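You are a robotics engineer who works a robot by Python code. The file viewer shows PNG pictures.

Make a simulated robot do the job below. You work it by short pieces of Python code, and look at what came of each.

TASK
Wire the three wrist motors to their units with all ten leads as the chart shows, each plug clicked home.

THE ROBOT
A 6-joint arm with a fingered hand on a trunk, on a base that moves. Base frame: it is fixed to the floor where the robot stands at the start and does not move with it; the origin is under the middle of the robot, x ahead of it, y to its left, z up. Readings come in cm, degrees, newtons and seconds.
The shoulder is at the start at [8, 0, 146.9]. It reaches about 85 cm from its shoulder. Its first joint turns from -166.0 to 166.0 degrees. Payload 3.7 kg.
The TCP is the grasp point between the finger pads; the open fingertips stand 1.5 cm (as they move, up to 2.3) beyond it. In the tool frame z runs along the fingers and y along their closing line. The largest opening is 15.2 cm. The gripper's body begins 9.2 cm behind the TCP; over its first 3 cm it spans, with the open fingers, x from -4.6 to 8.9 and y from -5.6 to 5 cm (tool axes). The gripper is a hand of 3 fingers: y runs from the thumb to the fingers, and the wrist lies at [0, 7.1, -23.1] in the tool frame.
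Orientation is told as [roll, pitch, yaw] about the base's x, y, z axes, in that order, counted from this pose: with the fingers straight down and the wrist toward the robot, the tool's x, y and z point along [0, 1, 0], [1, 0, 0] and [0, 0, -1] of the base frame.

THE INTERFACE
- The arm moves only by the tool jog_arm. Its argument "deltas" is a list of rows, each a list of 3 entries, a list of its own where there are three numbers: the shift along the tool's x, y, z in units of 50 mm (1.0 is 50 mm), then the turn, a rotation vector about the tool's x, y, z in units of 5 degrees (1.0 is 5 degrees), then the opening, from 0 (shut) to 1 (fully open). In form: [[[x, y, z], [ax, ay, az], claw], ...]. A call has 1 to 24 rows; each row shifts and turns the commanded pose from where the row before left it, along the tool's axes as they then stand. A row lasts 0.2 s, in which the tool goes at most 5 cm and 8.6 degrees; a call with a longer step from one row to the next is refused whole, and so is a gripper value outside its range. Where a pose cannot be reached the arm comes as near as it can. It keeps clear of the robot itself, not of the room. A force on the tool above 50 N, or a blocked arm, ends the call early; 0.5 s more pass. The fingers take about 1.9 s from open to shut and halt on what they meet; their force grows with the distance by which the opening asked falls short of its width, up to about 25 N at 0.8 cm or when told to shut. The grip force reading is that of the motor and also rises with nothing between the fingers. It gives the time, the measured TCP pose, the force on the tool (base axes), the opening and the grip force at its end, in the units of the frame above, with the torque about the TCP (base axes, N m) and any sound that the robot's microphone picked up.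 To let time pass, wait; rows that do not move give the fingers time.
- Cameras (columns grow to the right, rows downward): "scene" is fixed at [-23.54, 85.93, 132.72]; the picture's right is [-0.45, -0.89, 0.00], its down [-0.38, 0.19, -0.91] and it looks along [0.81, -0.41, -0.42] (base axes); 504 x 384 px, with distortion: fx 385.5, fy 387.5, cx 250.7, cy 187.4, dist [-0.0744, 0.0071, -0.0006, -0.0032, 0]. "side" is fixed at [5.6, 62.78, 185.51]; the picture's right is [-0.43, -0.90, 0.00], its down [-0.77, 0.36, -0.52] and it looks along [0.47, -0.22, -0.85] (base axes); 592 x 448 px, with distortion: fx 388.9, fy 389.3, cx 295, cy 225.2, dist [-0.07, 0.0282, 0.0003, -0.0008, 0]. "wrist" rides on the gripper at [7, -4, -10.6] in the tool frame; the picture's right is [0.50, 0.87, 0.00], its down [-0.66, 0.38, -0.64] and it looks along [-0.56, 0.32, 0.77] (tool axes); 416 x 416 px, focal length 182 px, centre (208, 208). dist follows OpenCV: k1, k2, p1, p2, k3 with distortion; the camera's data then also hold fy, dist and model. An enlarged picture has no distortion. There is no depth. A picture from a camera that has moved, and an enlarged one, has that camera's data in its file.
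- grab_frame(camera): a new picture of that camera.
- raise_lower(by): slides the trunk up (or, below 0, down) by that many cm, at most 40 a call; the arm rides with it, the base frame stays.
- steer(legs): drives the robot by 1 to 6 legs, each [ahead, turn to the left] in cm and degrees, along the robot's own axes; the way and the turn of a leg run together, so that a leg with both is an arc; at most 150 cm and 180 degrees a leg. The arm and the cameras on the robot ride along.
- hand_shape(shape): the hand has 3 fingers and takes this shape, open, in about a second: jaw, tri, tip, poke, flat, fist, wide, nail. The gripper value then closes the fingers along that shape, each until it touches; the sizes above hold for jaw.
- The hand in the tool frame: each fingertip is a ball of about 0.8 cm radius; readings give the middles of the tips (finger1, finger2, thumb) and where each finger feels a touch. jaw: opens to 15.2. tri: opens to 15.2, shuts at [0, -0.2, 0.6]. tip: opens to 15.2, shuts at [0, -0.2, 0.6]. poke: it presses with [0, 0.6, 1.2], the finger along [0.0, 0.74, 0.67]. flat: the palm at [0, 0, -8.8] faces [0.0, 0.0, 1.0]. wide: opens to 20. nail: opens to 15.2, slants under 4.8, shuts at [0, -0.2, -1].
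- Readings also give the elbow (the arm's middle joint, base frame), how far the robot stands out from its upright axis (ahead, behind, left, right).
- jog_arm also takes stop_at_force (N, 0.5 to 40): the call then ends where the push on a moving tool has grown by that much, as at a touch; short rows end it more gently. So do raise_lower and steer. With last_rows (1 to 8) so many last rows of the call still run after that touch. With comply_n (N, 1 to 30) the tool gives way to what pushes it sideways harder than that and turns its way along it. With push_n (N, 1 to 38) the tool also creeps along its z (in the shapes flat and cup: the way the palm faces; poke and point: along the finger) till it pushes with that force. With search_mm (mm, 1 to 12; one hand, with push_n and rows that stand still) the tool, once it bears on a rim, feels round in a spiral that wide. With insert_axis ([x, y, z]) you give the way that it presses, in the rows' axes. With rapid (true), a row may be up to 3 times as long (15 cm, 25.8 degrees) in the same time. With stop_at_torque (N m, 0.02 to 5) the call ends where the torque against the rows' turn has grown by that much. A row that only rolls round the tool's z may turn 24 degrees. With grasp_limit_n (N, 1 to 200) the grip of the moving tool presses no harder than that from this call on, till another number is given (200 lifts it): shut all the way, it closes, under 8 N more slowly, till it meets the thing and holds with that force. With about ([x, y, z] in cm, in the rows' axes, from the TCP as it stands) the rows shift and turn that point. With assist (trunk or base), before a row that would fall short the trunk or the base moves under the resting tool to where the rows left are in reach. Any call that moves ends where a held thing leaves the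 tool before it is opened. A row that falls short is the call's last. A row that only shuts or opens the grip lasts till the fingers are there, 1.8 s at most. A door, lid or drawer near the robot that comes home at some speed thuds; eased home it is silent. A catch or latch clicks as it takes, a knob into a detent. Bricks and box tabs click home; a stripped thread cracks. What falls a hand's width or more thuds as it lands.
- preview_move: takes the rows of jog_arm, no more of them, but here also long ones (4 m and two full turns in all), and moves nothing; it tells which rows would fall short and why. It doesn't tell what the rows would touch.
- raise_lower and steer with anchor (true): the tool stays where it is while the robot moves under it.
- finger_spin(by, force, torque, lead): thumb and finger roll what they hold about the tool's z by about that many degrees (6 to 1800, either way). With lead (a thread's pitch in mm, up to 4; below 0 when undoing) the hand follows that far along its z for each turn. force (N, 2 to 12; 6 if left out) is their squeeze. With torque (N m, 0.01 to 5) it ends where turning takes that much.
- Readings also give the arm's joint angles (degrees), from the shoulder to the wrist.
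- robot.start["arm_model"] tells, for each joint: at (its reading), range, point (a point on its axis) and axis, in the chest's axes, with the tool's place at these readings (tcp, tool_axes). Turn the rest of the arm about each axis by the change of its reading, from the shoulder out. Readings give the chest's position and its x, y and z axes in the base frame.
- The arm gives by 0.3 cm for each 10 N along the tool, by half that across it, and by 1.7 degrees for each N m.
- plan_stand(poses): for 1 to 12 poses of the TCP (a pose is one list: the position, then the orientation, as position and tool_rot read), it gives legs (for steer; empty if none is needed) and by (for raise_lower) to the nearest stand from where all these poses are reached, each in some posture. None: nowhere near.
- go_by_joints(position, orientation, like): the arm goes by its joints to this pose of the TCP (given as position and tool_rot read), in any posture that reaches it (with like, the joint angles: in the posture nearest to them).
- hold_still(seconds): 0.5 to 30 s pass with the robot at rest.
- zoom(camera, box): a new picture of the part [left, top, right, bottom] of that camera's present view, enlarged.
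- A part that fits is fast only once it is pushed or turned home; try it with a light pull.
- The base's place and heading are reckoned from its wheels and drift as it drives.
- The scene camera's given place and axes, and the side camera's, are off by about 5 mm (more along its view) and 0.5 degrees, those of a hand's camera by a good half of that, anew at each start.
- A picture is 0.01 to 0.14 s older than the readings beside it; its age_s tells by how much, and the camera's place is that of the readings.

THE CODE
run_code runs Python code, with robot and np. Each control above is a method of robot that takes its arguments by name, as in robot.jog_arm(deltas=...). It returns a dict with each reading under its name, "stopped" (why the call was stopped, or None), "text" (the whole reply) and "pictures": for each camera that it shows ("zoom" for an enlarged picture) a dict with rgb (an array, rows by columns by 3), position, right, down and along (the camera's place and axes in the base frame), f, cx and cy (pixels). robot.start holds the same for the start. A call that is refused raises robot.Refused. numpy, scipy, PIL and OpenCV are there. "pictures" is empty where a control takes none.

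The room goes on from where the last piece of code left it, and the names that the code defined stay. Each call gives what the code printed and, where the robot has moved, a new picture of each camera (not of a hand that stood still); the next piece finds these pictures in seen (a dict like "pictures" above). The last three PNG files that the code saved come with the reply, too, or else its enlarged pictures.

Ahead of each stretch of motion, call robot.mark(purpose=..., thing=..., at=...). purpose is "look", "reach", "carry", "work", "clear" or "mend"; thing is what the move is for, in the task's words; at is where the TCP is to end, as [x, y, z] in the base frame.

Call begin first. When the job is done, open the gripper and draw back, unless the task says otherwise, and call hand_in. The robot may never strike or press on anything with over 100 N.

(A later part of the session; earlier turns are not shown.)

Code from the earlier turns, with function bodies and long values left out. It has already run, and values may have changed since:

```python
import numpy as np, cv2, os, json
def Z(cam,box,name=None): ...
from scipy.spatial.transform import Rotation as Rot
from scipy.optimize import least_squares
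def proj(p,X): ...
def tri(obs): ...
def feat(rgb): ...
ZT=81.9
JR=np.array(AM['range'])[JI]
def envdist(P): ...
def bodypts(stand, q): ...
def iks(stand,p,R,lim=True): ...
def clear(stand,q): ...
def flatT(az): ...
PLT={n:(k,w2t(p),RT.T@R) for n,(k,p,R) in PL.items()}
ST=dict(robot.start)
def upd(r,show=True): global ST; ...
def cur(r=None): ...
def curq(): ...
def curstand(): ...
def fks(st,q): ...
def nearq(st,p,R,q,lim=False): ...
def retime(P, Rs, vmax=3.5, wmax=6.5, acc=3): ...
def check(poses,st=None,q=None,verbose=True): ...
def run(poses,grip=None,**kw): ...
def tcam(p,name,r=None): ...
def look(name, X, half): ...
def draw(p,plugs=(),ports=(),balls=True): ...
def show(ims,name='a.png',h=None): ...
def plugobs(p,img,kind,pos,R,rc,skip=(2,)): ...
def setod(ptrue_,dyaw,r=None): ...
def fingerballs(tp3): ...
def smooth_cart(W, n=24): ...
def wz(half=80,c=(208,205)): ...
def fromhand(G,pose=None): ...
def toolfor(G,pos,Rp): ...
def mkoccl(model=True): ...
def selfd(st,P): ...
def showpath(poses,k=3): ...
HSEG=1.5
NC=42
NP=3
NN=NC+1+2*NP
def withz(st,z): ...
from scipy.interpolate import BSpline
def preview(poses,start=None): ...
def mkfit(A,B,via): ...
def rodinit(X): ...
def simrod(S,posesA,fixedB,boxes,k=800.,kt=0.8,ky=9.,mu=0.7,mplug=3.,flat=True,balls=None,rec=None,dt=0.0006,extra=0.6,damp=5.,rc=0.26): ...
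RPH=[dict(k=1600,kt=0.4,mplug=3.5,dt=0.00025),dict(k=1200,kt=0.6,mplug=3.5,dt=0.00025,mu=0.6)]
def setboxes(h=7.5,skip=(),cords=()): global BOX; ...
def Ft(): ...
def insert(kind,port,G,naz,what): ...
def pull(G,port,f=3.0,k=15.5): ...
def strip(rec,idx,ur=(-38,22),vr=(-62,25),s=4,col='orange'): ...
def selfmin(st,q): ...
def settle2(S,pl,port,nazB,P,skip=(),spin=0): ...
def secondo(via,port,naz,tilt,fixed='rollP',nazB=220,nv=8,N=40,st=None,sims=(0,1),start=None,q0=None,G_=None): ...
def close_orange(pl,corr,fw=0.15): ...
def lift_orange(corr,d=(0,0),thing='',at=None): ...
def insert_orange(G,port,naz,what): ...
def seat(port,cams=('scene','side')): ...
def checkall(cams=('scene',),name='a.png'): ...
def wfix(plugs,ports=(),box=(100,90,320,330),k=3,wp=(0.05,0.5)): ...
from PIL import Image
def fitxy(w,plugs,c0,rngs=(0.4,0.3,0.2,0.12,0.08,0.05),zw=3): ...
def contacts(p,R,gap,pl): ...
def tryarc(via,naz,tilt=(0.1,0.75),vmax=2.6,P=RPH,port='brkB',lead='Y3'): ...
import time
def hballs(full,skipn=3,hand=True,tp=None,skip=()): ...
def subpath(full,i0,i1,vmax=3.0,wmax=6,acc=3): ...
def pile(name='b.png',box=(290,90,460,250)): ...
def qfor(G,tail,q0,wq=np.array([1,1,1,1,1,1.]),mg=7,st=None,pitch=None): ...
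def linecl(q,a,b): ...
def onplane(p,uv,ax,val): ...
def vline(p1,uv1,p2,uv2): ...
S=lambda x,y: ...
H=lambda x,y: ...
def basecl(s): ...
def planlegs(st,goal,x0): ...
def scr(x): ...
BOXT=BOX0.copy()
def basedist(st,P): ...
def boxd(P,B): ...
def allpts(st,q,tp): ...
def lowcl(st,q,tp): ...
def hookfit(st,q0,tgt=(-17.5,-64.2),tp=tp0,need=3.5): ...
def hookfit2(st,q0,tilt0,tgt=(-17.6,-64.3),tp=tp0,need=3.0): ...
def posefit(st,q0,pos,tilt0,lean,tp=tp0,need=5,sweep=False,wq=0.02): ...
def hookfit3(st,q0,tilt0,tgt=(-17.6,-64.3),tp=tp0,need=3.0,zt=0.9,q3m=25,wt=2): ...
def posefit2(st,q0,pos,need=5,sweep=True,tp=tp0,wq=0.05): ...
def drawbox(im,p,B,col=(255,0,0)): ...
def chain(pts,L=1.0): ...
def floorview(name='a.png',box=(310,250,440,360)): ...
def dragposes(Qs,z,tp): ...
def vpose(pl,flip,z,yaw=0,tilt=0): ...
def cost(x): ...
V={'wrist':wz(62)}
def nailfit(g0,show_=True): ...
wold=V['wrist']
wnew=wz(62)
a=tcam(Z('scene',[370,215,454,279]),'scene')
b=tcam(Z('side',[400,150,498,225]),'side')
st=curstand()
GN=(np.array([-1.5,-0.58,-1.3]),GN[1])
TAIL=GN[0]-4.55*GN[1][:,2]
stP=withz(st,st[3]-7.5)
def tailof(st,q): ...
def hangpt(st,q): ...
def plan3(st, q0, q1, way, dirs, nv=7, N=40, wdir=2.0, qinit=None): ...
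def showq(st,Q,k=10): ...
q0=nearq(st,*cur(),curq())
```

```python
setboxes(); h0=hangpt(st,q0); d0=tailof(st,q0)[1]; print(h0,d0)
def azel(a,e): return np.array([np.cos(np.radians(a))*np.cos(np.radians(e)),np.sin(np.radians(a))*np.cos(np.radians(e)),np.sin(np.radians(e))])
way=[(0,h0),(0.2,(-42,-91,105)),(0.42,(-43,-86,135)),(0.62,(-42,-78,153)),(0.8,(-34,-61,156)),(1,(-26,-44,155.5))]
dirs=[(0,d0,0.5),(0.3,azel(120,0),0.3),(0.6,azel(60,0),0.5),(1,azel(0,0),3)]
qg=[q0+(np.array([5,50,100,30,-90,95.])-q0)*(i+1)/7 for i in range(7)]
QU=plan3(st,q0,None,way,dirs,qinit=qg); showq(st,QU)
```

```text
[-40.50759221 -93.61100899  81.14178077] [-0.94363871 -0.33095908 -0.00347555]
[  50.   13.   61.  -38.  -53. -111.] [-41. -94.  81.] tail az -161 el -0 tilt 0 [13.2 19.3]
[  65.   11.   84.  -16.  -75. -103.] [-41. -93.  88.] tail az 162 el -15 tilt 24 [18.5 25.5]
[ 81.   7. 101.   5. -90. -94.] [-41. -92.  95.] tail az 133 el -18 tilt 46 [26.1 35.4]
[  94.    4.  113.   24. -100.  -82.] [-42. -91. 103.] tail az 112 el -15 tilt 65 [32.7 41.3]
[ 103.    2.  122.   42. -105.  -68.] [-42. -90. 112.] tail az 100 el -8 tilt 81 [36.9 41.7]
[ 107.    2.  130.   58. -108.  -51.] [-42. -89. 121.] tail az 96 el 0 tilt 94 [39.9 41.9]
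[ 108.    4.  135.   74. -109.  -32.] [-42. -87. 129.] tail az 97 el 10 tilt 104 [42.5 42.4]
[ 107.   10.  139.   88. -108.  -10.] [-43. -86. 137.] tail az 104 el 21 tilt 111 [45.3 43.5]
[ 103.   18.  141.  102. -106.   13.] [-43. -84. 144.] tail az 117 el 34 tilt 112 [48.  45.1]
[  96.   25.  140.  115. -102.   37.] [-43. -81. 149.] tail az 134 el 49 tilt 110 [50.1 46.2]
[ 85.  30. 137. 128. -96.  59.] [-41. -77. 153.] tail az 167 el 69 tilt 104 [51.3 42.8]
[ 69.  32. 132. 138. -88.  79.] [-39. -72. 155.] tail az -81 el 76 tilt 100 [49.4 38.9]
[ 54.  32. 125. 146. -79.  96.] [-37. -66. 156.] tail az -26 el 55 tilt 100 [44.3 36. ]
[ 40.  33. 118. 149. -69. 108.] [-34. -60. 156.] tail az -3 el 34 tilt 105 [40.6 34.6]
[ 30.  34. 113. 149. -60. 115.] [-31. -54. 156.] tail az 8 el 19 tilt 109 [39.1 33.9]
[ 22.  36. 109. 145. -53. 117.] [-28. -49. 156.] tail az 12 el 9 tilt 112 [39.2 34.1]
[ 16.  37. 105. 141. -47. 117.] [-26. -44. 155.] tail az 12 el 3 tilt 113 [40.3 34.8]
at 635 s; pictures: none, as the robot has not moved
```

```python
def qhang(st,h,q0,d=None,wd=2,wq=0.05):
    def cost(q):
        T,dd,p,R=tailof(st,q); m=np.minimum(q-JR[:,0],JR[:,1]-q); P_,rr=bodypts(st,q); hh=T+4*dd; dl=np.hypot(*(P_[:,:2]-hh[:2]).T)-rr
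        return np.r_[(hh-h)*2,(q-q0)*wq,np.maximum(7-m,0)*2,max(28-q[2],0),(dd-d)*wd if d is not None else [],np.maximum(4-dl,0)*np.clip((hh[2]+2-P_[:,2])/4,0,1)]
    return least_squares(cost,q0,x_scale=10).x
hT=np.array([-26,-44,155.5])
for g_ in([10,55,100,30,-90,95],[10,55,100,0,-90,0],[10,55,100,-30,-90,-100],[10,55,100,20,-100,150],[10,55,100,0,-100,45]):
    q=qhang(st,hT,np.array(g_,float)); showq(st,[q])
for az in(120,140,160,180):
    p_,R_=toolfor(GN,np.array([-25,-51,82.7]),flatT(az)); print(az,[(q.round().astype(int).tolist()) for q in iks(stP,p_,R_)])
```

```text
[  5.  44. 138.  39. -94.  94.] [-26. -44. 156.] tail az 16 el 86 tilt 86 [56.1 37. ]
[ 10.  44. 135.  11. -95.  -5.] [-26. -44. 156.] tail az 121 el -4 tilt 124 [52.5 36.1]
[  -6.   67.  129.  -26. -102. -102.] [-26. -44. 156.] tail az -51 el -84 tilt 89 [58.9 46.3]
[  -4.   63.  133.   25. -108.  155.] [-26. -44. 156.] tail az -30 el 31 tilt 54 [61.8 44.2]
[  -0.   42.  139.    7. -103.   42.] [-26. -44. 156.] tail az 117 el 41 tilt 108 [53.4 36.8]
120 [[7, 21, 69, 6, -50, 170]]
140 [[11, 24, 64, 24, -55, 142], [11, 24, 64, -156, 55, -38]]
160 [[13, 29, 56, 35, -63, 117]]
180 [[14, 36, 42, 41, -71, 95]]
at 635 s; pictures: none, as the robot has not moved
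```

```python
from scipy.interpolate import PchipInterpolator as PC
def plan4(st,q0,q1,way,nv=7,N=40,qinit=None,elmax=40,extra=None):
    t=np.linspace(0,1,N); W=PC(np.array([w[0] for w in way]),np.array([w[1] for w in way],float))(t)
    n=nv+2; kn=np.r_[[0]*3,np.linspace(0,1,n-2),[1]*3]; M=BSpline.design_matrix(np.clip(t,0,1-1e-9),kn,3).toarray()
    ctrl=lambda x:np.vstack([q0,x.reshape(nv,6),q1])
    def cost(x):
        Q=M@ctrl(x); r=[(np.diff(Q,axis=0)*0.2).ravel(),(np.diff(Q,2,axis=0)*0.5).ravel()]
        for i,q in enumerate(Q):
            T,d,p,R=tailof(st,q); h=T+4*d; P_,rr=bodypts(st,q); m=np.minimum(q-JR[:,0],JR[:,1]-q); dl=np.hypot(*(P_[:,:2]-h[:2]).T)-rr
            r+=[(h-W[i])*[1,1,0.3],[max(np.degrees(np.arcsin(d[2]))-elmax,0)*0.2],np.maximum(6-m,0)*3,[max(28-q[2],0),max(18+q[4],0)*1.5],np.maximum(4-(envdist(P_)-rr),0)*2,np.maximum(4-(selfd(st,P_)-rr)[:12],0)*2,np.maximum(3-dl,0)*np.clip((h[2]-P_[:,2])/4,0,1)]
            if extra: r.append(extra(t[i],h,d,p,R))
        return np.concatenate(r)
    x0=np.array(qinit,float) if qinit is not None else np.array([q0+(q1-q0)*(i+1)/(nv+1) for i in range(nv)])
    f=least_squares(cost,x0.ravel(),x_scale=10,max_nfev=30)
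    return BSpline.design_matrix(np.linspace(0,1-1e-9,161),kn,3).toarray()@ctrl(f.x)
qT=qhang(st,hT,np.array([-3,60,133,28,-106,145.])); showq(st,[qT]); print()
way=[(0,h0),(0.3,(-42,-91,100)),(0.55,(-43,-86,132)),(0.72,(-42,-78,153)),(0.86,(-34,-61,156)),(1,hT)]
qi=[[55,13,70,-30,-65,-80],[58,15,80,-10,-90,-10],[60,18,95,20,-90,70],[55,25,120,30,-90,130],[45,45,138,30,-100,150],[25,58,138,28,-106,148],[8,60,135,28,-106,146]]
QU=plan4(st,q0,qT,way,qinit=qi); showq(st,QU)
```

```text
[  -3.   60.  135.   28. -107.  145.] [-26. -44. 156.] tail az -27 el 42 tilt 58 [62.9 42.7]

[  50.   13.   61.  -38.  -53. -111.] [-41. -94.  81.] tail az -161 el -0 tilt 0 [13.2 19.3]
[ 65.   8.  76. -24. -65. -84.] [-41. -93.  83.] tail az 149 el -20 tilt 26 [18.9 25.5]
[ 78.   1.  89.  -9. -77. -57.] [-41. -93.  86.] tail az 100 el -16 tilt 43 [26.  33.1]
[ 88.  -6. 100.   9. -88. -29.] [-41. -92.  91.] tail az 62 el 5 tilt 50 [31.2 39.4]
[ 95. -13. 108.  28. -96.  -1.] [-42. -92.  95.] tail az 29 el 28 tilt 48 [31.4 41.4]
[ 100.  -17.  116.   49. -103.   26.] [-42. -91. 100.] tail az -7 el 42 tilt 43 [33.1 42. ]
[ 105.  -20.  124.   70. -107.   51.] [-42. -90. 107.] tail az -39 el 43 tilt 46 [36.3 42.1]
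[ 109.  -19.  132.   92. -108.   72.] [-42. -89. 116.] tail az -57 el 40 tilt 56 [40.3 41.6]
[ 110.  -14.  138.  111. -105.   89.] [-43. -87. 125.] tail az -62 el 40 tilt 68 [44. 41.]
[108.  -4. 141. 128. -98. 102.] [-43. -86. 134.] tail az -60 el 41 tilt 78 [48.2 41.3]
[102.  10. 141. 139. -88. 113.] [-43. -84. 142.] tail az -51 el 42 tilt 85 [52.3 43. ]
[ 94.  24. 140. 144. -79. 124.] [-42. -80. 149.] tail az -36 el 42 tilt 84 [55.7 45.4]
[ 83.  37. 140. 140. -74. 135.] [-40. -75. 153.] tail az -20 el 40 tilt 79 [57.  41.6]
[ 68.  48. 140. 127. -74. 145.] [-37. -68. 155.] tail az -9 el 40 tilt 71 [58.2 37.4]
[ 48.  54. 141. 104. -81. 152.] [-33. -59. 156.] tail az -7 el 42 tilt 66 [58.5 34.6]
[ 24.  58. 141.  70. -93. 153.] [-28. -51. 157.] tail az -17 el 44 tilt 65 [60.4 35. ]
[  -3.   60.  135.   28. -107.  145.] [-26. -44. 156.] tail az -27 el 42 tilt 58 [62.9 42.7]
at 635 s; pictures: none, as the robot has not moved
```

```python
way=[(0,h0),(0.3,(-38,-96,108)),(0.55,(-37,-95,138)),(0.72,(-36,-84,154)),(0.86,(-32,-63,156)),(1,hT)]
QU=plan4(st,q0,qT,way,elmax=90); showq(st,QU); print()
qT2=qhang(st,hT,np.array([-6,67,129,-26,-102,-102.])); QU2=plan4(st,q0,qT2,way,elmax=90); showq(st,QU2,20)
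```

```text
[  50.   13.   61.  -38.  -53. -111.] [-41. -94.  81.] tail az -161 el -0 tilt 0 [13.2 19.3]
[ 49.   8.  76. -47. -62. -95.] [-40. -94.  86.] tail az -175 el -9 tilt 13 [14.9 21.3]
[ 47.   4.  91. -55. -71. -79.] [-39. -95.  91.] tail az 172 el -24 tilt 29 [18.9 24. ]
[ 46.   0. 104. -62. -79. -62.] [-39. -96.  96.] tail az 159 el -43 tilt 46 [23.1 27.6]
[ 43.  -3. 115. -68. -87. -45.] [-38. -96. 103.] tail az 139 el -62 tilt 63 [27.5 31.3]
[ 40.  -5. 125. -74. -93. -28.] [-38. -96. 109.] tail az 78 el -74 tilt 79 [31.8 34.7]
[ 36.  -5. 132. -77. -98. -10.] [-38. -96. 117.] tail az 22 el -60 tilt 94 [33.8 37.4]
[  33.   -1.  137.  -80. -103.    8.] [-37. -96. 124.] tail az 7 el -36 tilt 106 [33.7 39.2]
[  31.    6.  140.  -81. -105.   25.] [-37. -95. 132.] tail az 2 el -10 tilt 112 [34.8 36.8]
[  28.   16.  141.  -80. -105.   42.] [-37. -94. 140.] tail az -1 el 17 tilt 110 [38.7 34.4]
[  23.   29.  141.  -78. -104.   58.] [-37. -92. 147.] tail az -1 el 45 tilt 102 [44.1 33.9]
[  13.   41.  141.  -76. -104.   76.] [-36. -87. 152.] tail az -16 el 71 tilt 87 [47.9 35.4]
[  -1.   52.  140.  -73. -105.   94.] [-35. -80. 154.] tail az -94 el 71 tilt 71 [52.7 40.3]
[ -14.   60.  141.  -63. -107.  111.] [-33. -71. 156.] tail az -97 el 50 tilt 60 [58.4 45.3]
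[ -19.   64.  141.  -43. -109.  125.] [-31. -61. 157.] tail az -81 el 38 tilt 60 [63.2 47.6]
[ -15.   63.  140.  -12. -109.  136.] [-28. -52. 159.] tail az -60 el 39 tilt 63 [65.  46.8]
[  -3.   60.  135.   28. -107.  145.] [-26. -44. 156.] tail az -27 el 42 tilt 58 [62.9 42.7]

[  50.   13.   61.  -38.  -53. -111.] [-41. -94.  81.] tail az -161 el -0 tilt 0 [13.2 19.3]
[  43.   13.   75.  -49.  -69. -119.] [-39. -95.  91.] tail az -159 el 11 tilt 16 [13.4 18.4]
[  38.   15.   89.  -62.  -83. -127.] [-38. -96. 103.] tail az -166 el 16 tilt 28 [16.  21.1]
[  36.   23.  104.  -74.  -93. -135.] [-38. -96. 117.] tail az -177 el 7 tilt 36 [24.9 29.4]
[  35.   39.  118.  -84.  -96. -141.] [-37. -95. 132.] tail az 176 el -15 tilt 44 [40.3 33.4]
[  28.   61.  130.  -89.  -93. -145.] [-37. -92. 147.] tail az -178 el -46 tilt 61 [57.1 35.3]
[   8.   78.  139.  -88.  -98. -144.] [-35. -80. 154.] tail az -169 el -71 tilt 74 [63.9 45.7]
[  -9.   79.  140.  -69. -107. -131.] [-31. -61. 157.] tail az -127 el -84 tilt 86 [62.7 52. ]
[  -6.   67.  129.  -26. -102. -102.] [-26. -44. 155.] tail az -49 el -84 tilt 89 [58.9 46.3]
at 635 s; pictures: none, as the robot has not moved
```

```python
def dq(Q,st=None):
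    st=st or curstand(); F=[fks(st,q) for q in Q]; return np.array([a for a,b in F]),Rot.from_matrix(np.array([b for a,b in F]))
p1=retime(*dq(QU[:101]),vmax=3.8,wmax=8.2,acc=3); print(len(p1)); c=check(p1)
if len(p1)>24: p1=retime(*dq(QU[:91]),vmax=3.8,wmax=8.2,acc=3); print(len(p1))
k1=100 if len(retime(*dq(QU[:101]),vmax=3.8,wmax=8.2,acc=3))<=24 else 90
if preview(p1):
    r=run(p1); print(r['fingertips'])
w=wz(75); Image.fromarray(w['rgb']).save('a.png')
```

```text
32
  rows 32 margins [114.  61.   6.  83.  10.  63.] hand 13.3 arm 19.6 maxdq 6 end [  23.   28.  141.  -78. -104.   58.]
29
   preview: every row is in reach
t=643.5 tcp [-43.75 -96.7  133.2 ] F [ 0.2 -0.9 -0.9] gap 1.67 ff 10.9 q [  31    4  140  -80 -105   22] zc 146.29 | touch: [[1.14, 0.16, -0.98], [-1.19, 0.15, -1.12], [0.0, -1.34, -1.05]] ; joints allow a turn about the tool's z of: [30.0, -220.0]
t=645.0 tcp [-43.83 -95.41 138.59] F [-0.6  1.3 -0.9] gap 1.65 ff 10.4 q [  28   16  141  -80 -105   42] zc 146.29 | touch: [[1.13, 0.24, -1.01], [-1.22, 0.19, -1.08], [-0.01, -1.21, -1.1]] ; joints allow a turn about the tool's z of: [100.0, -40.0]
   left [-0.09  0.02  0.04] 0.15
[[1.08, 0.58, -1.12], [-1.23, 0.69, -1.12], [-0.02, -1.81, -1.13]]
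at 645 s; pictures: scene, wrist, side, a.png
```

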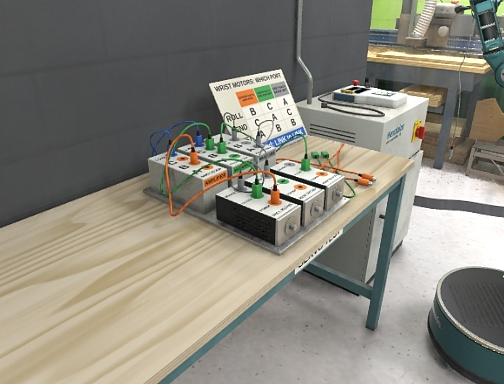

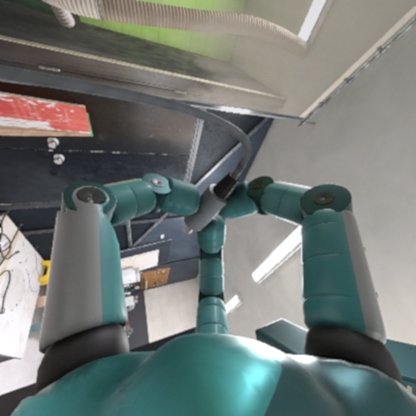

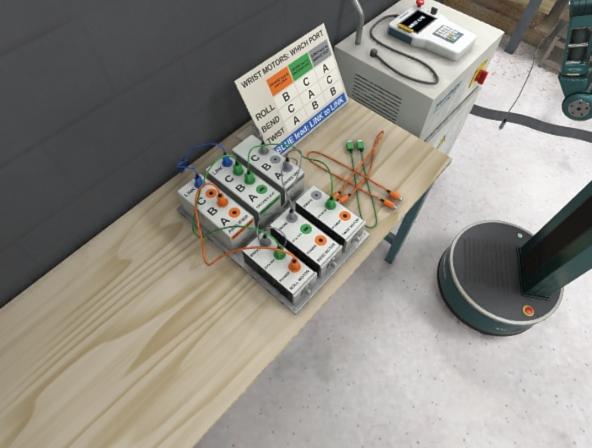

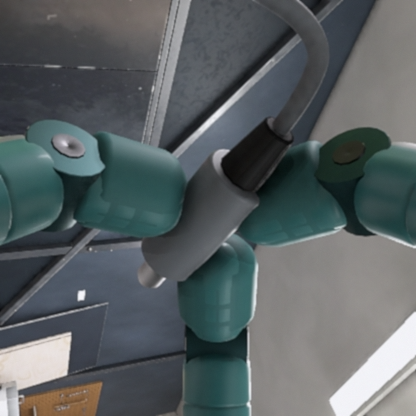

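```python
ims=[]; tt=[]
for i in range(12):
    z=robot.zoom(camera='side',box=[440,50,588,162]); ims.append(z['pictures']['zoom']['rgb']); tt.append(z.get('time')); time.sleep(0.12)
print(tt,z['text'][:200]); A_=np.array(ims).astype(float); med=np.median(A_,0); mn=A_.min(0)
Image.fromarray(mn.astype(np.uint8)).save('a.png'); print(hangpt(st,curq()))
```

```text
[None, None, None, None, None, None, None, None, None, None, None, None] 3.73 times; it has an f, cx and cy of its own
[-36.75638769 -94.31719469 139.69188311]
at 650 s; pictures: a.png
```

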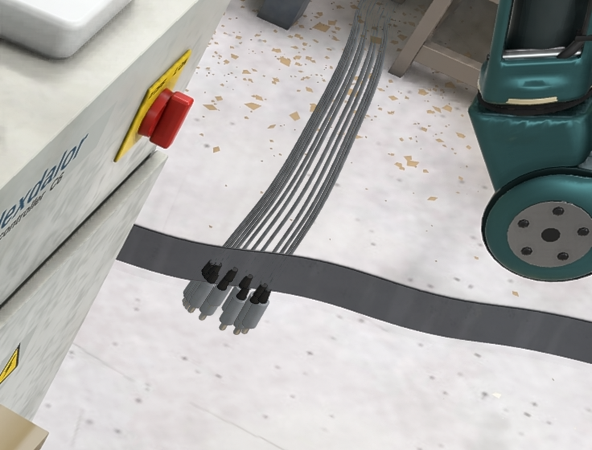

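```python
for vm,wm,ac in[(3.5,7.5,4),(3.8,8,4),(4.2,8.3,4),(4.5,8.45,3),(4.8,8.5,2)]:
    p2=retime(*dq(QU[90:]),vmax=vm,wmax=wm,acc=ac); print(len(p2))
    if len(p2)<=24: break
c=check(p2)
if len(p2)>24:
    p2a=retime(*dq(QU[90:121]),vmax=3.5,wmax=8,acc=3); p2b=retime(*dq(QU[120:]),vmax=3.2,wmax=7,acc=5); print(len(p2a),len(p2b))
    if preview(p2a): r=run(p2a)
    if not r['stopped'] and preview(p2b): r=run(p2b)
elif preview(p2): r=run(p2)
print(r['fingertips'],hangpt(st,curq()))
def swing(box_side=(330,90,478,202),box_scene=(310,100,436,196),n=10):
    A=[];B=[]
    for i in range(n):
        a=robot.zoom(camera='side',box=list(box_side))['pictures']['zoom']; b=robot.zoom(camera='scene',box=list(box_scene))['pictures']['zoom']; A.append(a['rgb']); B.append(b['rgb']); time.sleep(0.05)
    a=tcam(dict(a,rgb=np.array(A).min(0)),'side'); b=tcam(dict(b,rgb=np.array(B).min(0)),'scene'); show([a['rgb'],b['rgb']],h=600); return a,b
sa,sb=swing()
```

```text
30
29
28
26
25
  rows 25 margins [136.  60.   6.  84.   6.  27.] hand 39.5 arm 33.8 maxdq 12 end [  -3.   60.  135.   28. -107.  145.]
14 20
   preview: every row is in reach
t=657.1 tcp [-35.75 -78.72 147.33] F [-0.4 -0.9 -0.7] gap 1.66 ff 10.9 q [  -1   52  140  -73 -105   94] zc 146.29 | touch: [[1.05, 0.23, -1.14], [-1.07, 0.16, -1.1], [0.01, -1.29, -1.11]] ; joints allow a turn about the tool's z of: [70.0, -10.0]
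   left [ 0.23 -0.03 -0.  ] 0.25
   preview: every row is in reach
t=661.7 tcp [-29.48 -41.48 149.92] F [-0.3  0.1 -0.3] gap 1.66 ff 10.9 q [  -2   60  134   29 -106  146] zc 146.29 | touch: [[1.18, 0.17, -1.06], [-1.0, 0.1, -1.16], [-0.1, -1.41, -1.06]] ; joints allow a turn about the tool's z of: [40.0, -20.0]
   left [-0.16 -0.02 -0.09] 0.46
[[1.11, 0.68, -1.15], [-1.15, 0.6, -1.07], [-0.05, -1.93, -1.1]] [-25.75262371 -44.00039715 155.54570555]
at 663 s; pictures: scene, wrist, side, a.png
```

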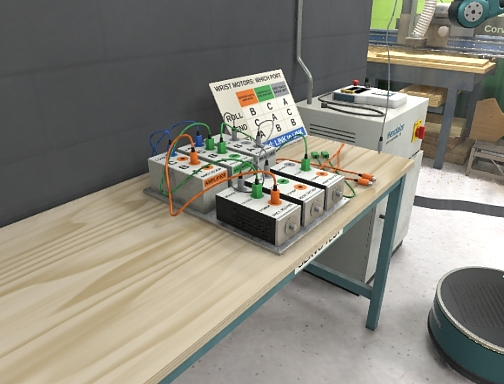

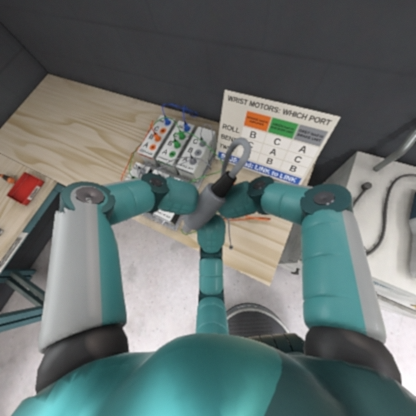

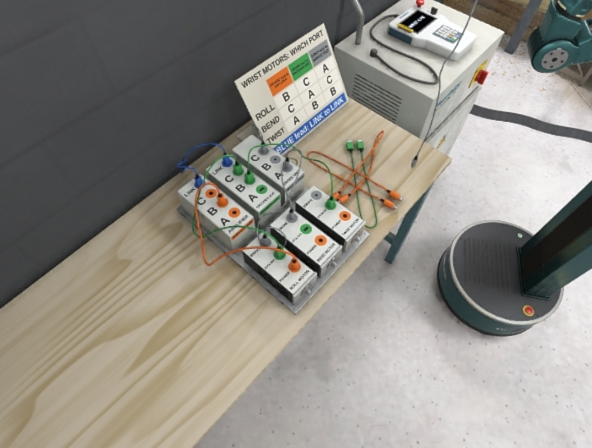

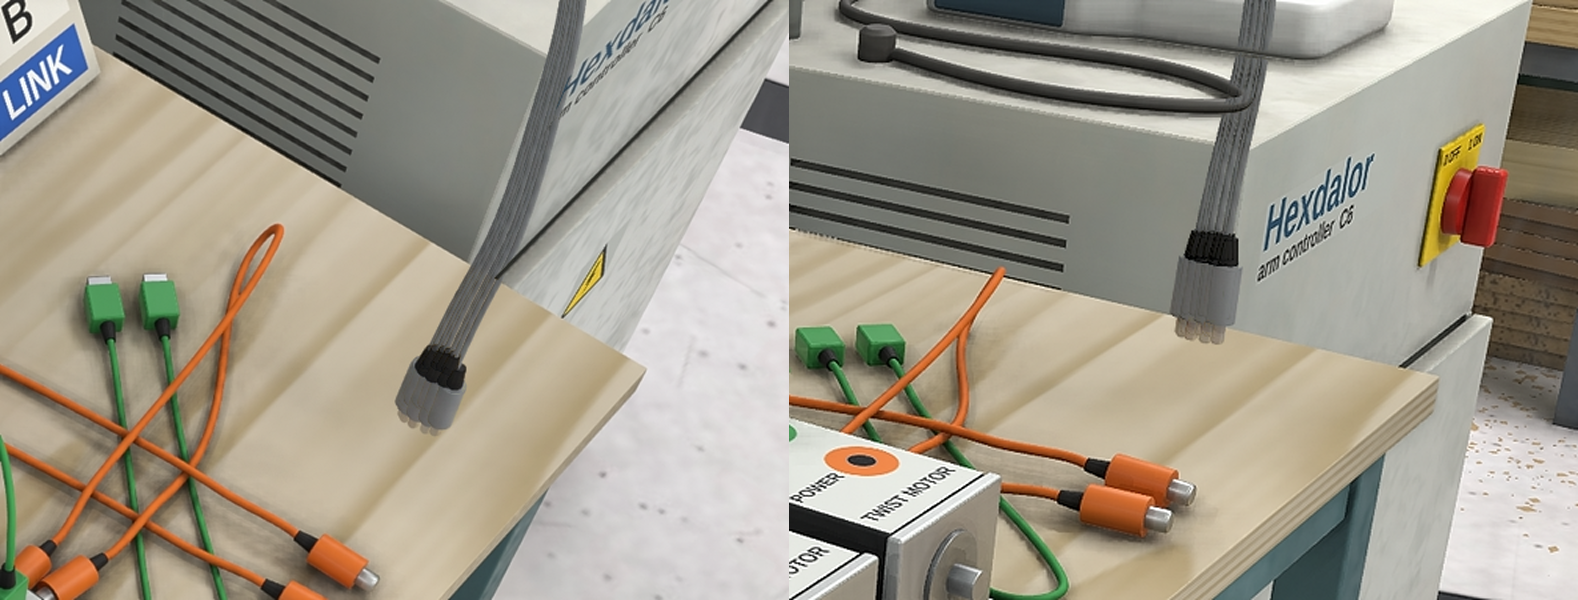

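```python
k=600/sa['rgb'].shape[0]; k2=600/sb['rgb'].shape[0]; W1=int(sa['rgb'].shape[1]*k)
pin,e=tri([(sa,(420/k,428/k)),(sb,((1201-W1)/k2,340/k2))]); print(pin.round(1),e)
print(NN,NP,HSEG,NC)
```

```text
[-27.1 -40.   88.4] [0.09026354104103979, 0.09026354104102308]
(S, posesA, fixedB, boxes, k=800.0, kt=0.8, ky=9.0, mu=0.7, mplug=3.0, flat=True, balls=None, rec=None, dt=0.0006, extra=0.6, damp=5.0, rc=0.26)
49 3 1.5 42
at 663 s; pictures: none, as the robot has not moved
```

```python
st=curstand(); stP=withz(st,st[3]-7.0); q0=nearq(st,*cur(),curq()); h0=hangpt(stP,q0)
pE,RE=toolfor(GN,np.array([-26,-50.5,84.5]),flatT(176)); qE=[q for q in iks(stP,pE,RE) if q[4]<0][0]; hE=hangpt(stP,qE); print(qE.round(),hE.round(1))
way=[(0,h0),(0.15,(-19,-45,141)),(0.35,(-11,-46.5,128)),(0.55,(-6,-48.5,113)),(0.72,(-6,-50.5,100)),(0.87,(-11,-51.5,90)),(1,hE)]
ex=lambda t,h,d,p,R:(d-azel(0,25*(1-t)))*np.interp(t,[0,0.4,1],[0,4,4])
QL=plan4(stP,q0,qE,way,elmax=60,extra=ex,nv=6); showq(stP,QL,16)
pl_=retime(*dq(QL,stP),vmax=3.6,wmax=7,acc=3); print(len(pl_))
A_=('grey',np.array([-26,-50.5,82.7]),flatT(176)); B_=('grey',np.array([-28,-42,82.7]),flatT(180))
Xf,L,k=mkfit(A_[1:],B_[1:],[(-15,-50.5),(-2,-49),(4,-48),(5.5,-46),(4,-44),(-2,-43),(-15,-42)]); S0=rodinit(Xf)
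BX=np.array([BOXT[0],BOXT[1]]+list(BOXT[4:]))
up=[A_[1:]]+[fromhand(GN,x) for x in pl_[::-1]]+[(fromhand(GN,pl_[0])[0]+[0,0,z],fromhand(GN,pl_[0])[1]) for z in(2,4,6,7,7,7,7,7,7,7)]
t0=time.time(); Sh=simrod(S0,up,None,BX,flat=False,extra=1.5,**RPH[0]); print(Sh['X'][::6].round().tolist(),time.time()-t0)
rec=[]; dn=up[-1:]+[(fromhand(GN,pl_[0])[0]+[0,0,z],fromhand(GN,pl_[0])[1]) for z in(6,4,2,0,0,0)]+[fromhand(GN,x) for x in pl_]
o=simrod(Sh,dn,None,BX,flat=False,rec=rec,**RPH[0]); print(o['X'][::4].round().tolist())
strip(rec,np.linspace(6,len(rec)-1,8).astype(int))
```

```text
[ 13.  31.  54.  39. -73. 104.] [-17.5 -51.1  84.5]
[  -2.   60.  135.   28. -106.  146.] [-26. -44. 149.] tail az -27 el 41 tilt 58 [58.  37.5]
[   3.   59.  125.   34. -108.  143.] [-21. -45. 144.] tail az -18 el 37 tilt 47 [53.6 36.2]
[   7.   59.  113.   39. -109.  140.] [-17. -45. 138.] tail az -9 el 30 tilt 36 [48.5 34.4]
[  10.   58.   99.   42. -107.  134.] [-13. -46. 131.] tail az -4 el 23 tilt 27 [43.2 33.2]
[  13.   56.   85.   42. -103.  126.] [ -9. -47. 124.] tail az -2 el 18 tilt 20 [37.5 32.3]
[ 14.  54.  73.  41. -96. 118.] [ -7. -48. 117.] tail az -1 el 14 tilt 15 [31.7 30.9]
[ 15.  52.  63.  39. -89. 110.] [ -6. -49. 109.] tail az -1 el 11 tilt 12 [26.3 27.5]
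[ 15.  48.  55.  38. -82. 104.] [ -6. -50. 102.] tail az -2 el 10 tilt 11 [22.4 23.3]
[ 15.  44.  51.  37. -76. 101.] [ -8. -51.  95.] tail az -2 el 9 tilt 9 [17.4 19.4]
[ 14.  38.  51.  37. -74. 101.] [-12. -52.  89.] tail az -3 el 5 tilt 5 [11.9 17.6]
[ 13.  31.  54.  39. -73. 104.] [-17. -51.  85.] tail az -4 el 0 tilt 0 [ 7.9 18.1]
22
[[-31.0, -41.0, 149.0], [-24.0, -44.0, 152.0], [-20.0, -45.0, 144.0], [-20.0, -47.0, 135.0], [-19.0, -50.0, 127.0], [-19.0, -46.0, 119.0], [-19.0, -44.0, 110.0], [-19.0, -43.0, 102.0], [-19.0, -43.0, 93.0]] 14.087451219558716
[[-26.0, -51.0, 85.0], [-20.0, -51.0, 84.0], [-14.0, -52.0, 84.0], [-8.0, -53.0, 83.0], [-3.0, -55.0, 82.0], [3.0, -58.0, 82.0], [8.0, -58.0, 82.0], [7.0, -52.0, 82.0], [3.0, -48.0, 82.0], [-1.0, -44.0, 82.0], [-7.0, -43.0, 82.0], [-13.0, -43.0, 83.0], [-19.0, -43.0, 83.0]]
at 663 s; pictures: a.png
```

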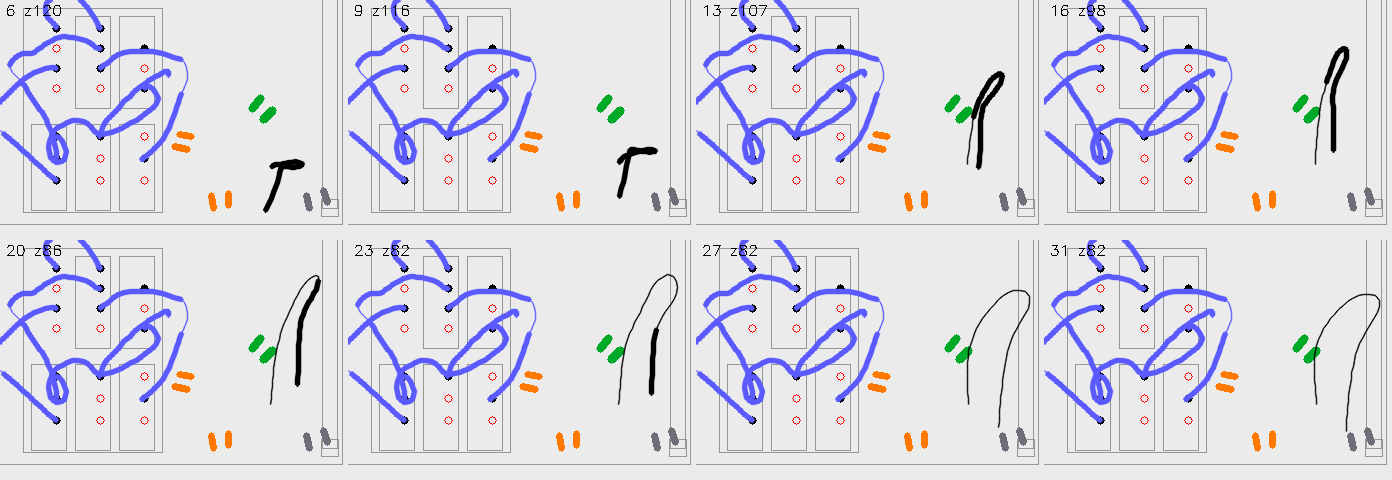

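```python
pE,RE=toolfor(GN,np.array([-26.5,-49.5,84.5]),flatT(183)); qE=[q for q in iks(stP,pE,RE) if q[4]<0][0]; hE=hangpt(stP,qE); print(qE.round(),hE.round(1))
way=[(0,h0),(0.15,(-19.5,-44,141)),(0.35,(-12,-43.5,128)),(0.55,(-7,-44,113)),(0.72,(-7,-45.5,100)),(0.87,(-12,-47.5,90)),(1,hE)]
ex=lambda t,h,d,p,R:(d-azel(6,25*(1-t)))*np.interp(t,[0,0.4,1],[0,4,4])
QL=plan4(stP,q0,qE,way,elmax=60,extra=ex,nv=6); showq(stP,QL,32)
r=upd(robot.raise_lower(by=-7.0))
pl_=retime(*dq(QL[:113]),vmax=3.4,wmax=7,acc=2); c=check(pl_)
if not r['stopped'] and preview(pl_): r=run(pl_); print(r['fingertips'])
ms,mc=pile(box=(300,70,470,230))
```

```text
[ 11.  33.  51.  40. -75.  98.] [-18.  -49.1  84.5]
[  -2.   60.  135.   28. -106.  146.] [-26. -44. 149.] tail az -27 el 41 tilt 58 [58.  37.5]
[   6.   58.  112.   41. -109.  138.] [-17. -44. 138.] tail az -6 el 31 tilt 36 [49.1 34.7]
[  11.   57.   83.   45. -102.  123.] [-10. -44. 124.] tail az 3 el 18 tilt 20 [39.1 33. ]
[ 12.  53.  59.  41. -88. 107.] [ -7. -44. 109.] tail az 4 el 12 tilt 13 [29.5 29.1]
[ 11.  46.  47.  39. -75.  97.] [ -9. -47.  95.] tail az 4 el 9 tilt 9 [17.4 21.9]
[ 11.  33.  51.  40. -75.  98.] [-18. -49.  85.] tail az 3 el 0 tilt 0 [ 7.9 18.8]
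t=664.8 tcp [-29.41 -41.53 142.87] F [0.  0.9 0.1] gap 1.67 ff 10.8 q [  -2   60  135   28 -106  146] zc 139.55 | touch: [[1.03, 0.21, -1.1], [-1.08, 0.04, -1.04], [-0.06, -1.37, -1.18]]
  rows 16 margins [152.  64.  15. 119.   6.  27.] hand 24.0 arm 25.6 maxdq 7 end [ 12.  50.  51.  39. -81. 101.]
   preview: every row is in reach
t=668.7 tcp [-13.57 -46.32  99.74] F [ 0.7 -0.7 -0.4] gap 1.67 ff 11.0 q [ 12  50  51  40 -80 101] zc 139.55 | touch: [[1.11, 0.14, -1.14], [-1.07, 0.14, -1.02], [0.0, -1.4, -1.21]] ; joints allow a turn about the tool's z of: [60.0, -30.0]
   left [-0.2  -0.05 -0.2 ] 0.5
[[1.08, 0.68, -1.05], [-1.15, 0.6, -1.07], [-0.05, -1.93, -1.1]]
at 669 s; pictures: scene, wrist, side, b.png
```

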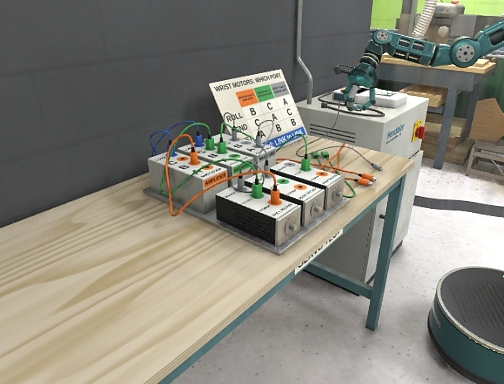

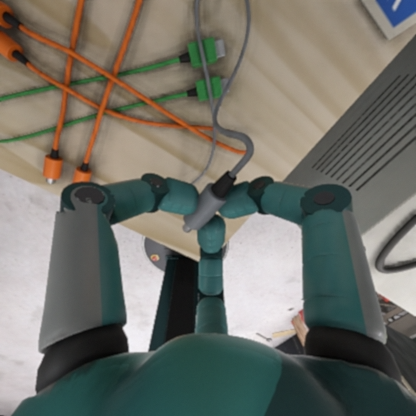

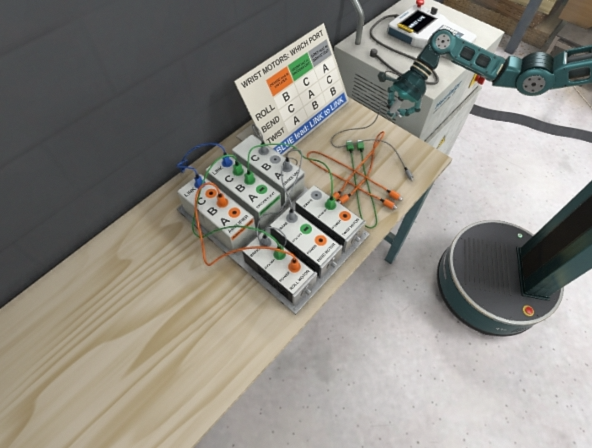

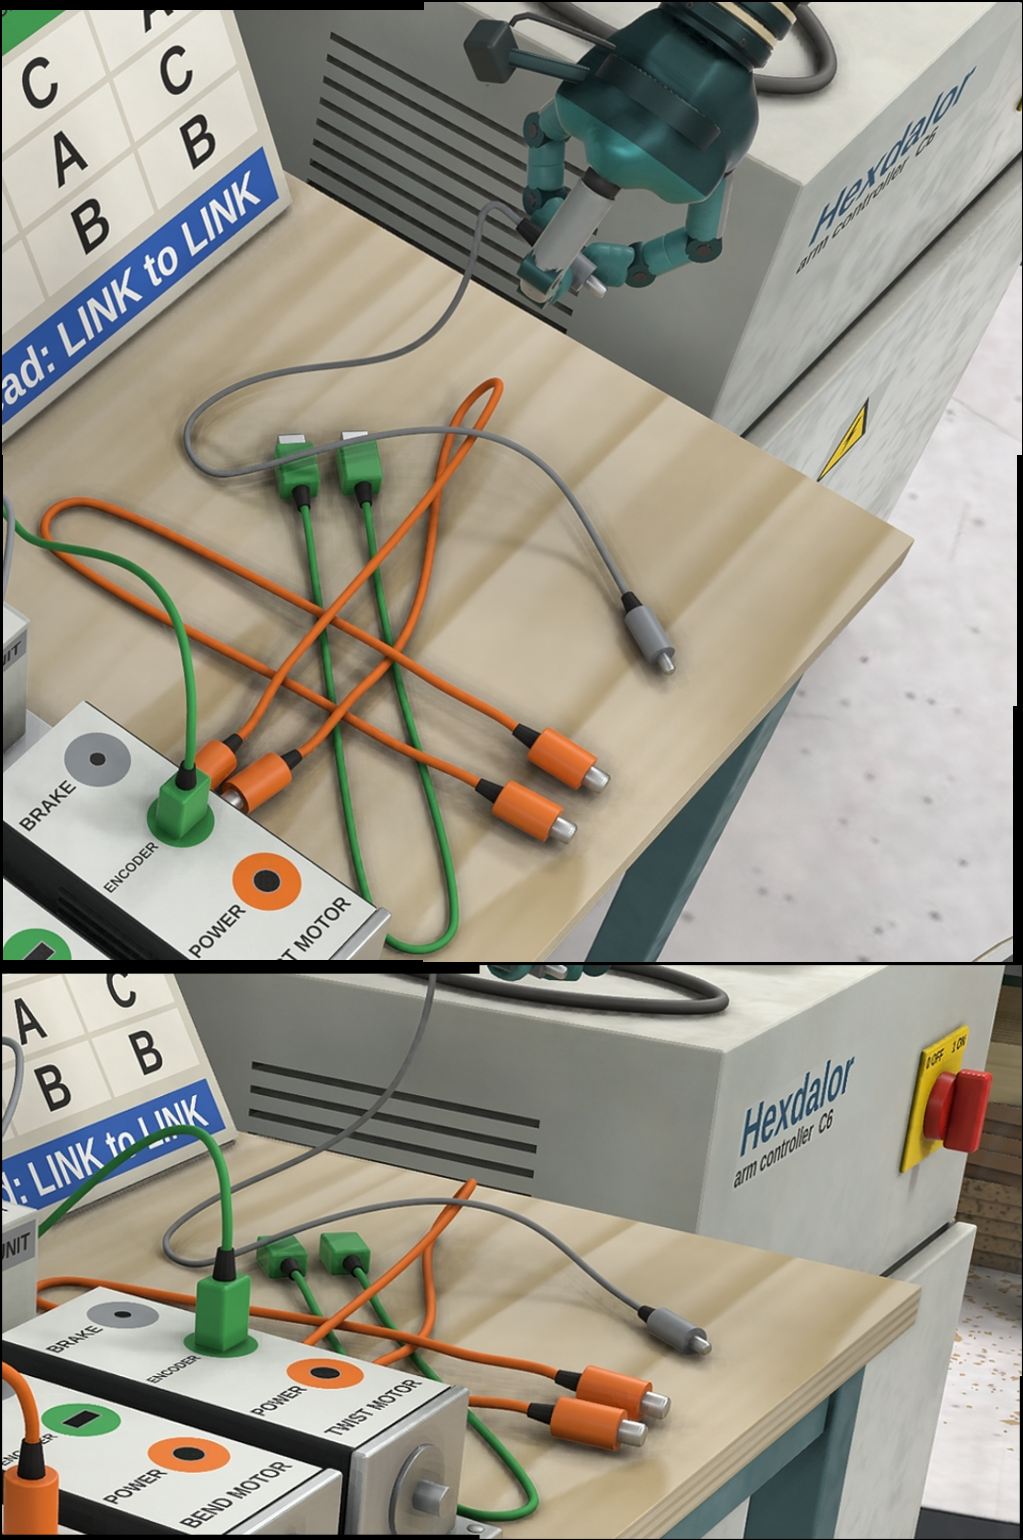

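```python
st=curstand(); setod(cur()[0]-np.array([-0.3,0.45,0]),0); st=curstand()
wc,corr=wfix([PLT[k] for k in('O1a','O1b','G3a','G3b')],box=(0,0,260,200),k=2,wp=(0.05,0.3))
pE,RE=toolfor(GN,np.array([-26.5,-51.5,ZT+0.8])-corr,flatT(178)); print(pE)
p,R=cur(); Dl=smooth_cart([(p,R),(np.array([-17,-49,91.5]),RE),(pE+[1.0,0.2,3.5],RE),(pE+[0,0,0.9],RE)]) if 'smooth_cart' in globals() else None
pl_=retime(*Dl,vmax=2.8,wmax=6,acc=2); c=check(pl_); showpath(pl_)
if c and preview(pl_): r=run(pl_)
ms,mc=pile(box=(300,70,470,230))
```

```text
cam fix [ 0.87  3.35  2.14 -6.96  1.52 -0.4 ] res 0.057 n 358 corr [0.52 1.96 2.82]
[-25.54438065 -54.08726236  78.57514343]
  rows 11 margins [149.  70.  29. 123.  36.  70.] hand 4.2 arm 14.4 maxdq 8 end [ 15.  30.  48.  41. -70.  95.]
   [[-14, -47, 99], [-17, -49, 92], [-21, -52, 87], [-25, -54, 81]]
   preview: every row is in reach
t=671.5 tcp [-24.91 -53.78  81.09] F [ 2.8 -1.3 33.4] gap 2.17 ff 11.0 q [ 15  30  50  41 -71  96] zc 139.6 | touch: [[1.07, 0.4, -1.11], [-1.08, 0.23, -1.17], [-0.01, -1.57, -1.01]] ; joints allow a turn about the tool's z of: [60.0, -30.0]
   left [-0.63 -0.31 -1.61] 1.49
at 672 s; pictures: scene, wrist, side, b.png
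```

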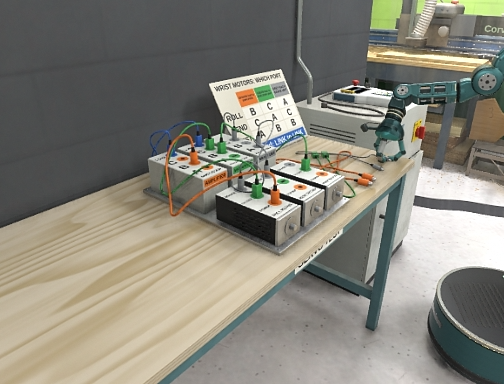

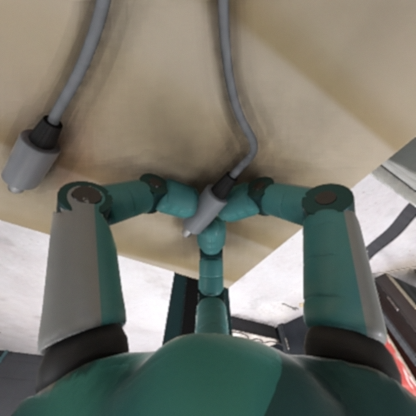

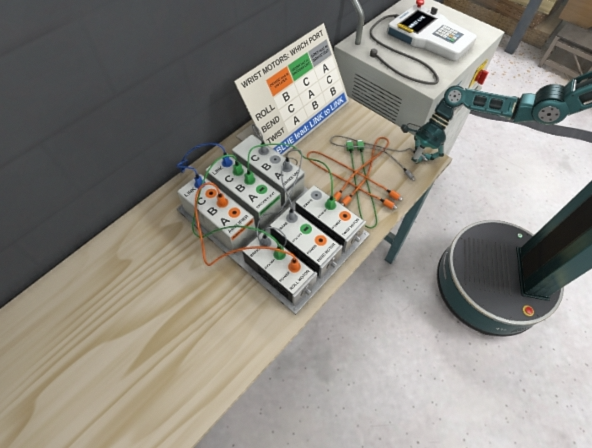

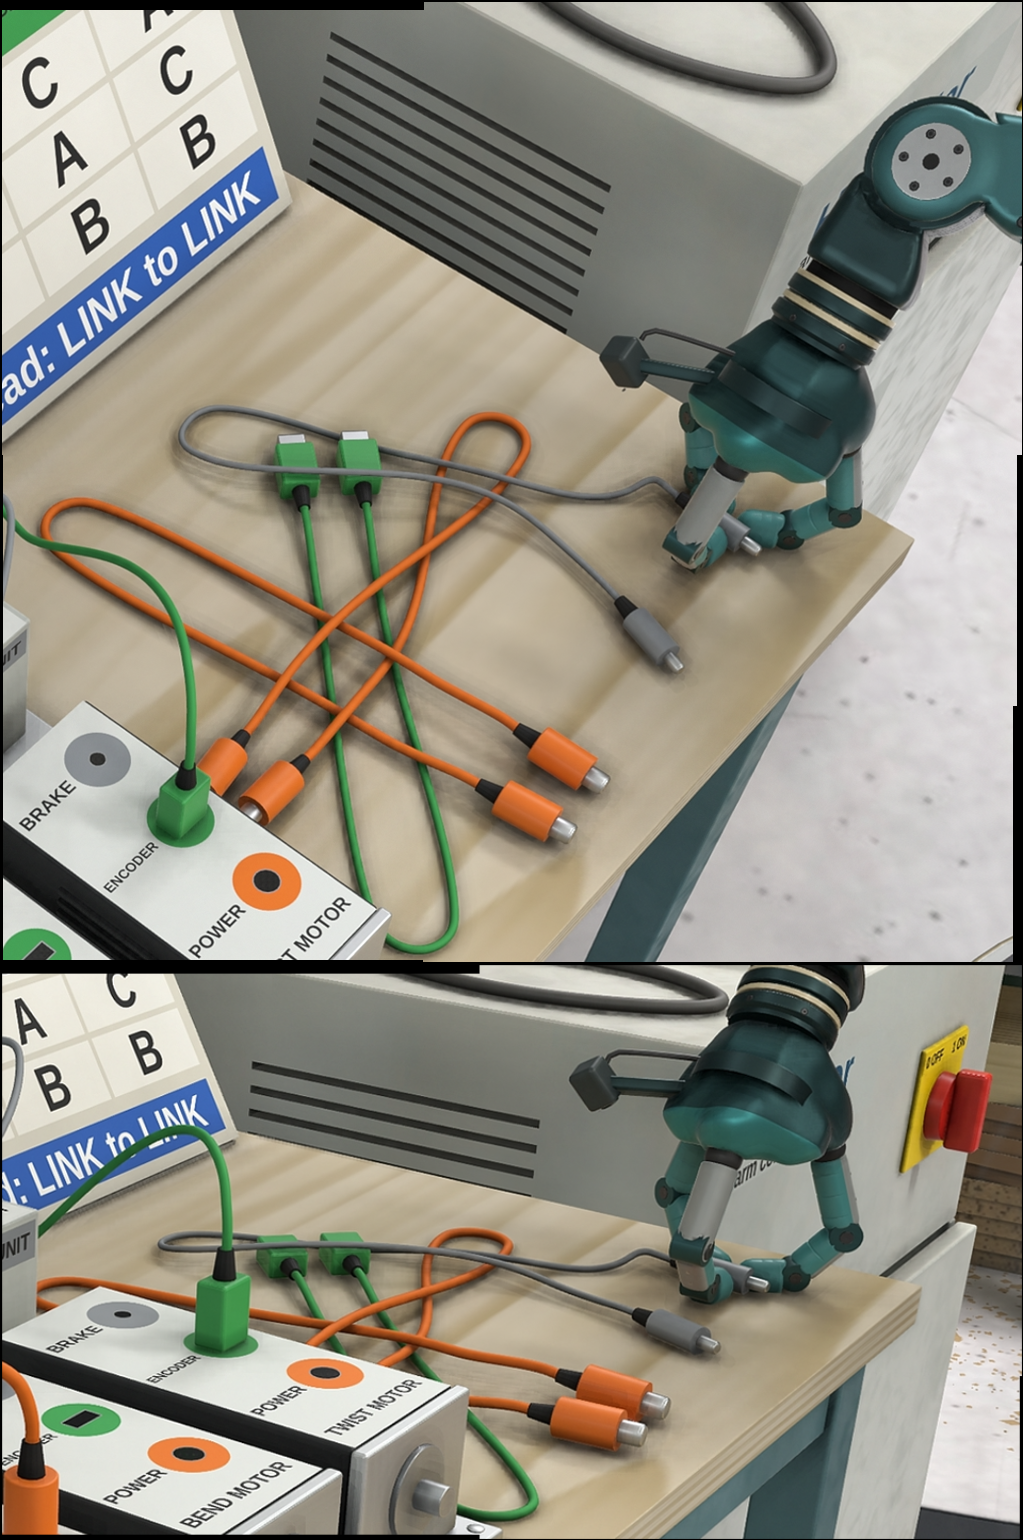

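```python
p,R=cur()
r=run([(p+[0.3,0.15,0.8],R),(p+[0.6,0.3,1.55],R),(p+[0.6,0.3,1.55],R)]); print(r['fingertips'])
w=wz(80); Image.fromarray(w['rgb']).save('a.png')
m=look('side',[-12,-48,83],9); m2=look('scene',[-12,-48,83],9); show([m['rgb'],m2['rgb']],'b.png',h=600)
```

```text
t=672.4 tcp [-24.87 -53.81  81.34] F [ 1.4 -2.6  8.7] gap 1.96 ff 10.9 q [ 15  30  51  41 -72  97] zc 139.53 | touch: [[1.07, 0.03, -1.3], [-1.07, 0.13, -1.42], [0.0, -1.52, -0.97]] ; joints allow a turn about the tool's z of: [60.0, -30.0]
   left [0.56 0.33 1.3 ] 1.01
[[1.08, 0.62, -1.34], [-1.1, 0.62, -1.37], [0.05, -1.85, -1.18]]
at 672 s; pictures: scene, wrist, side, a.png, b.png
```

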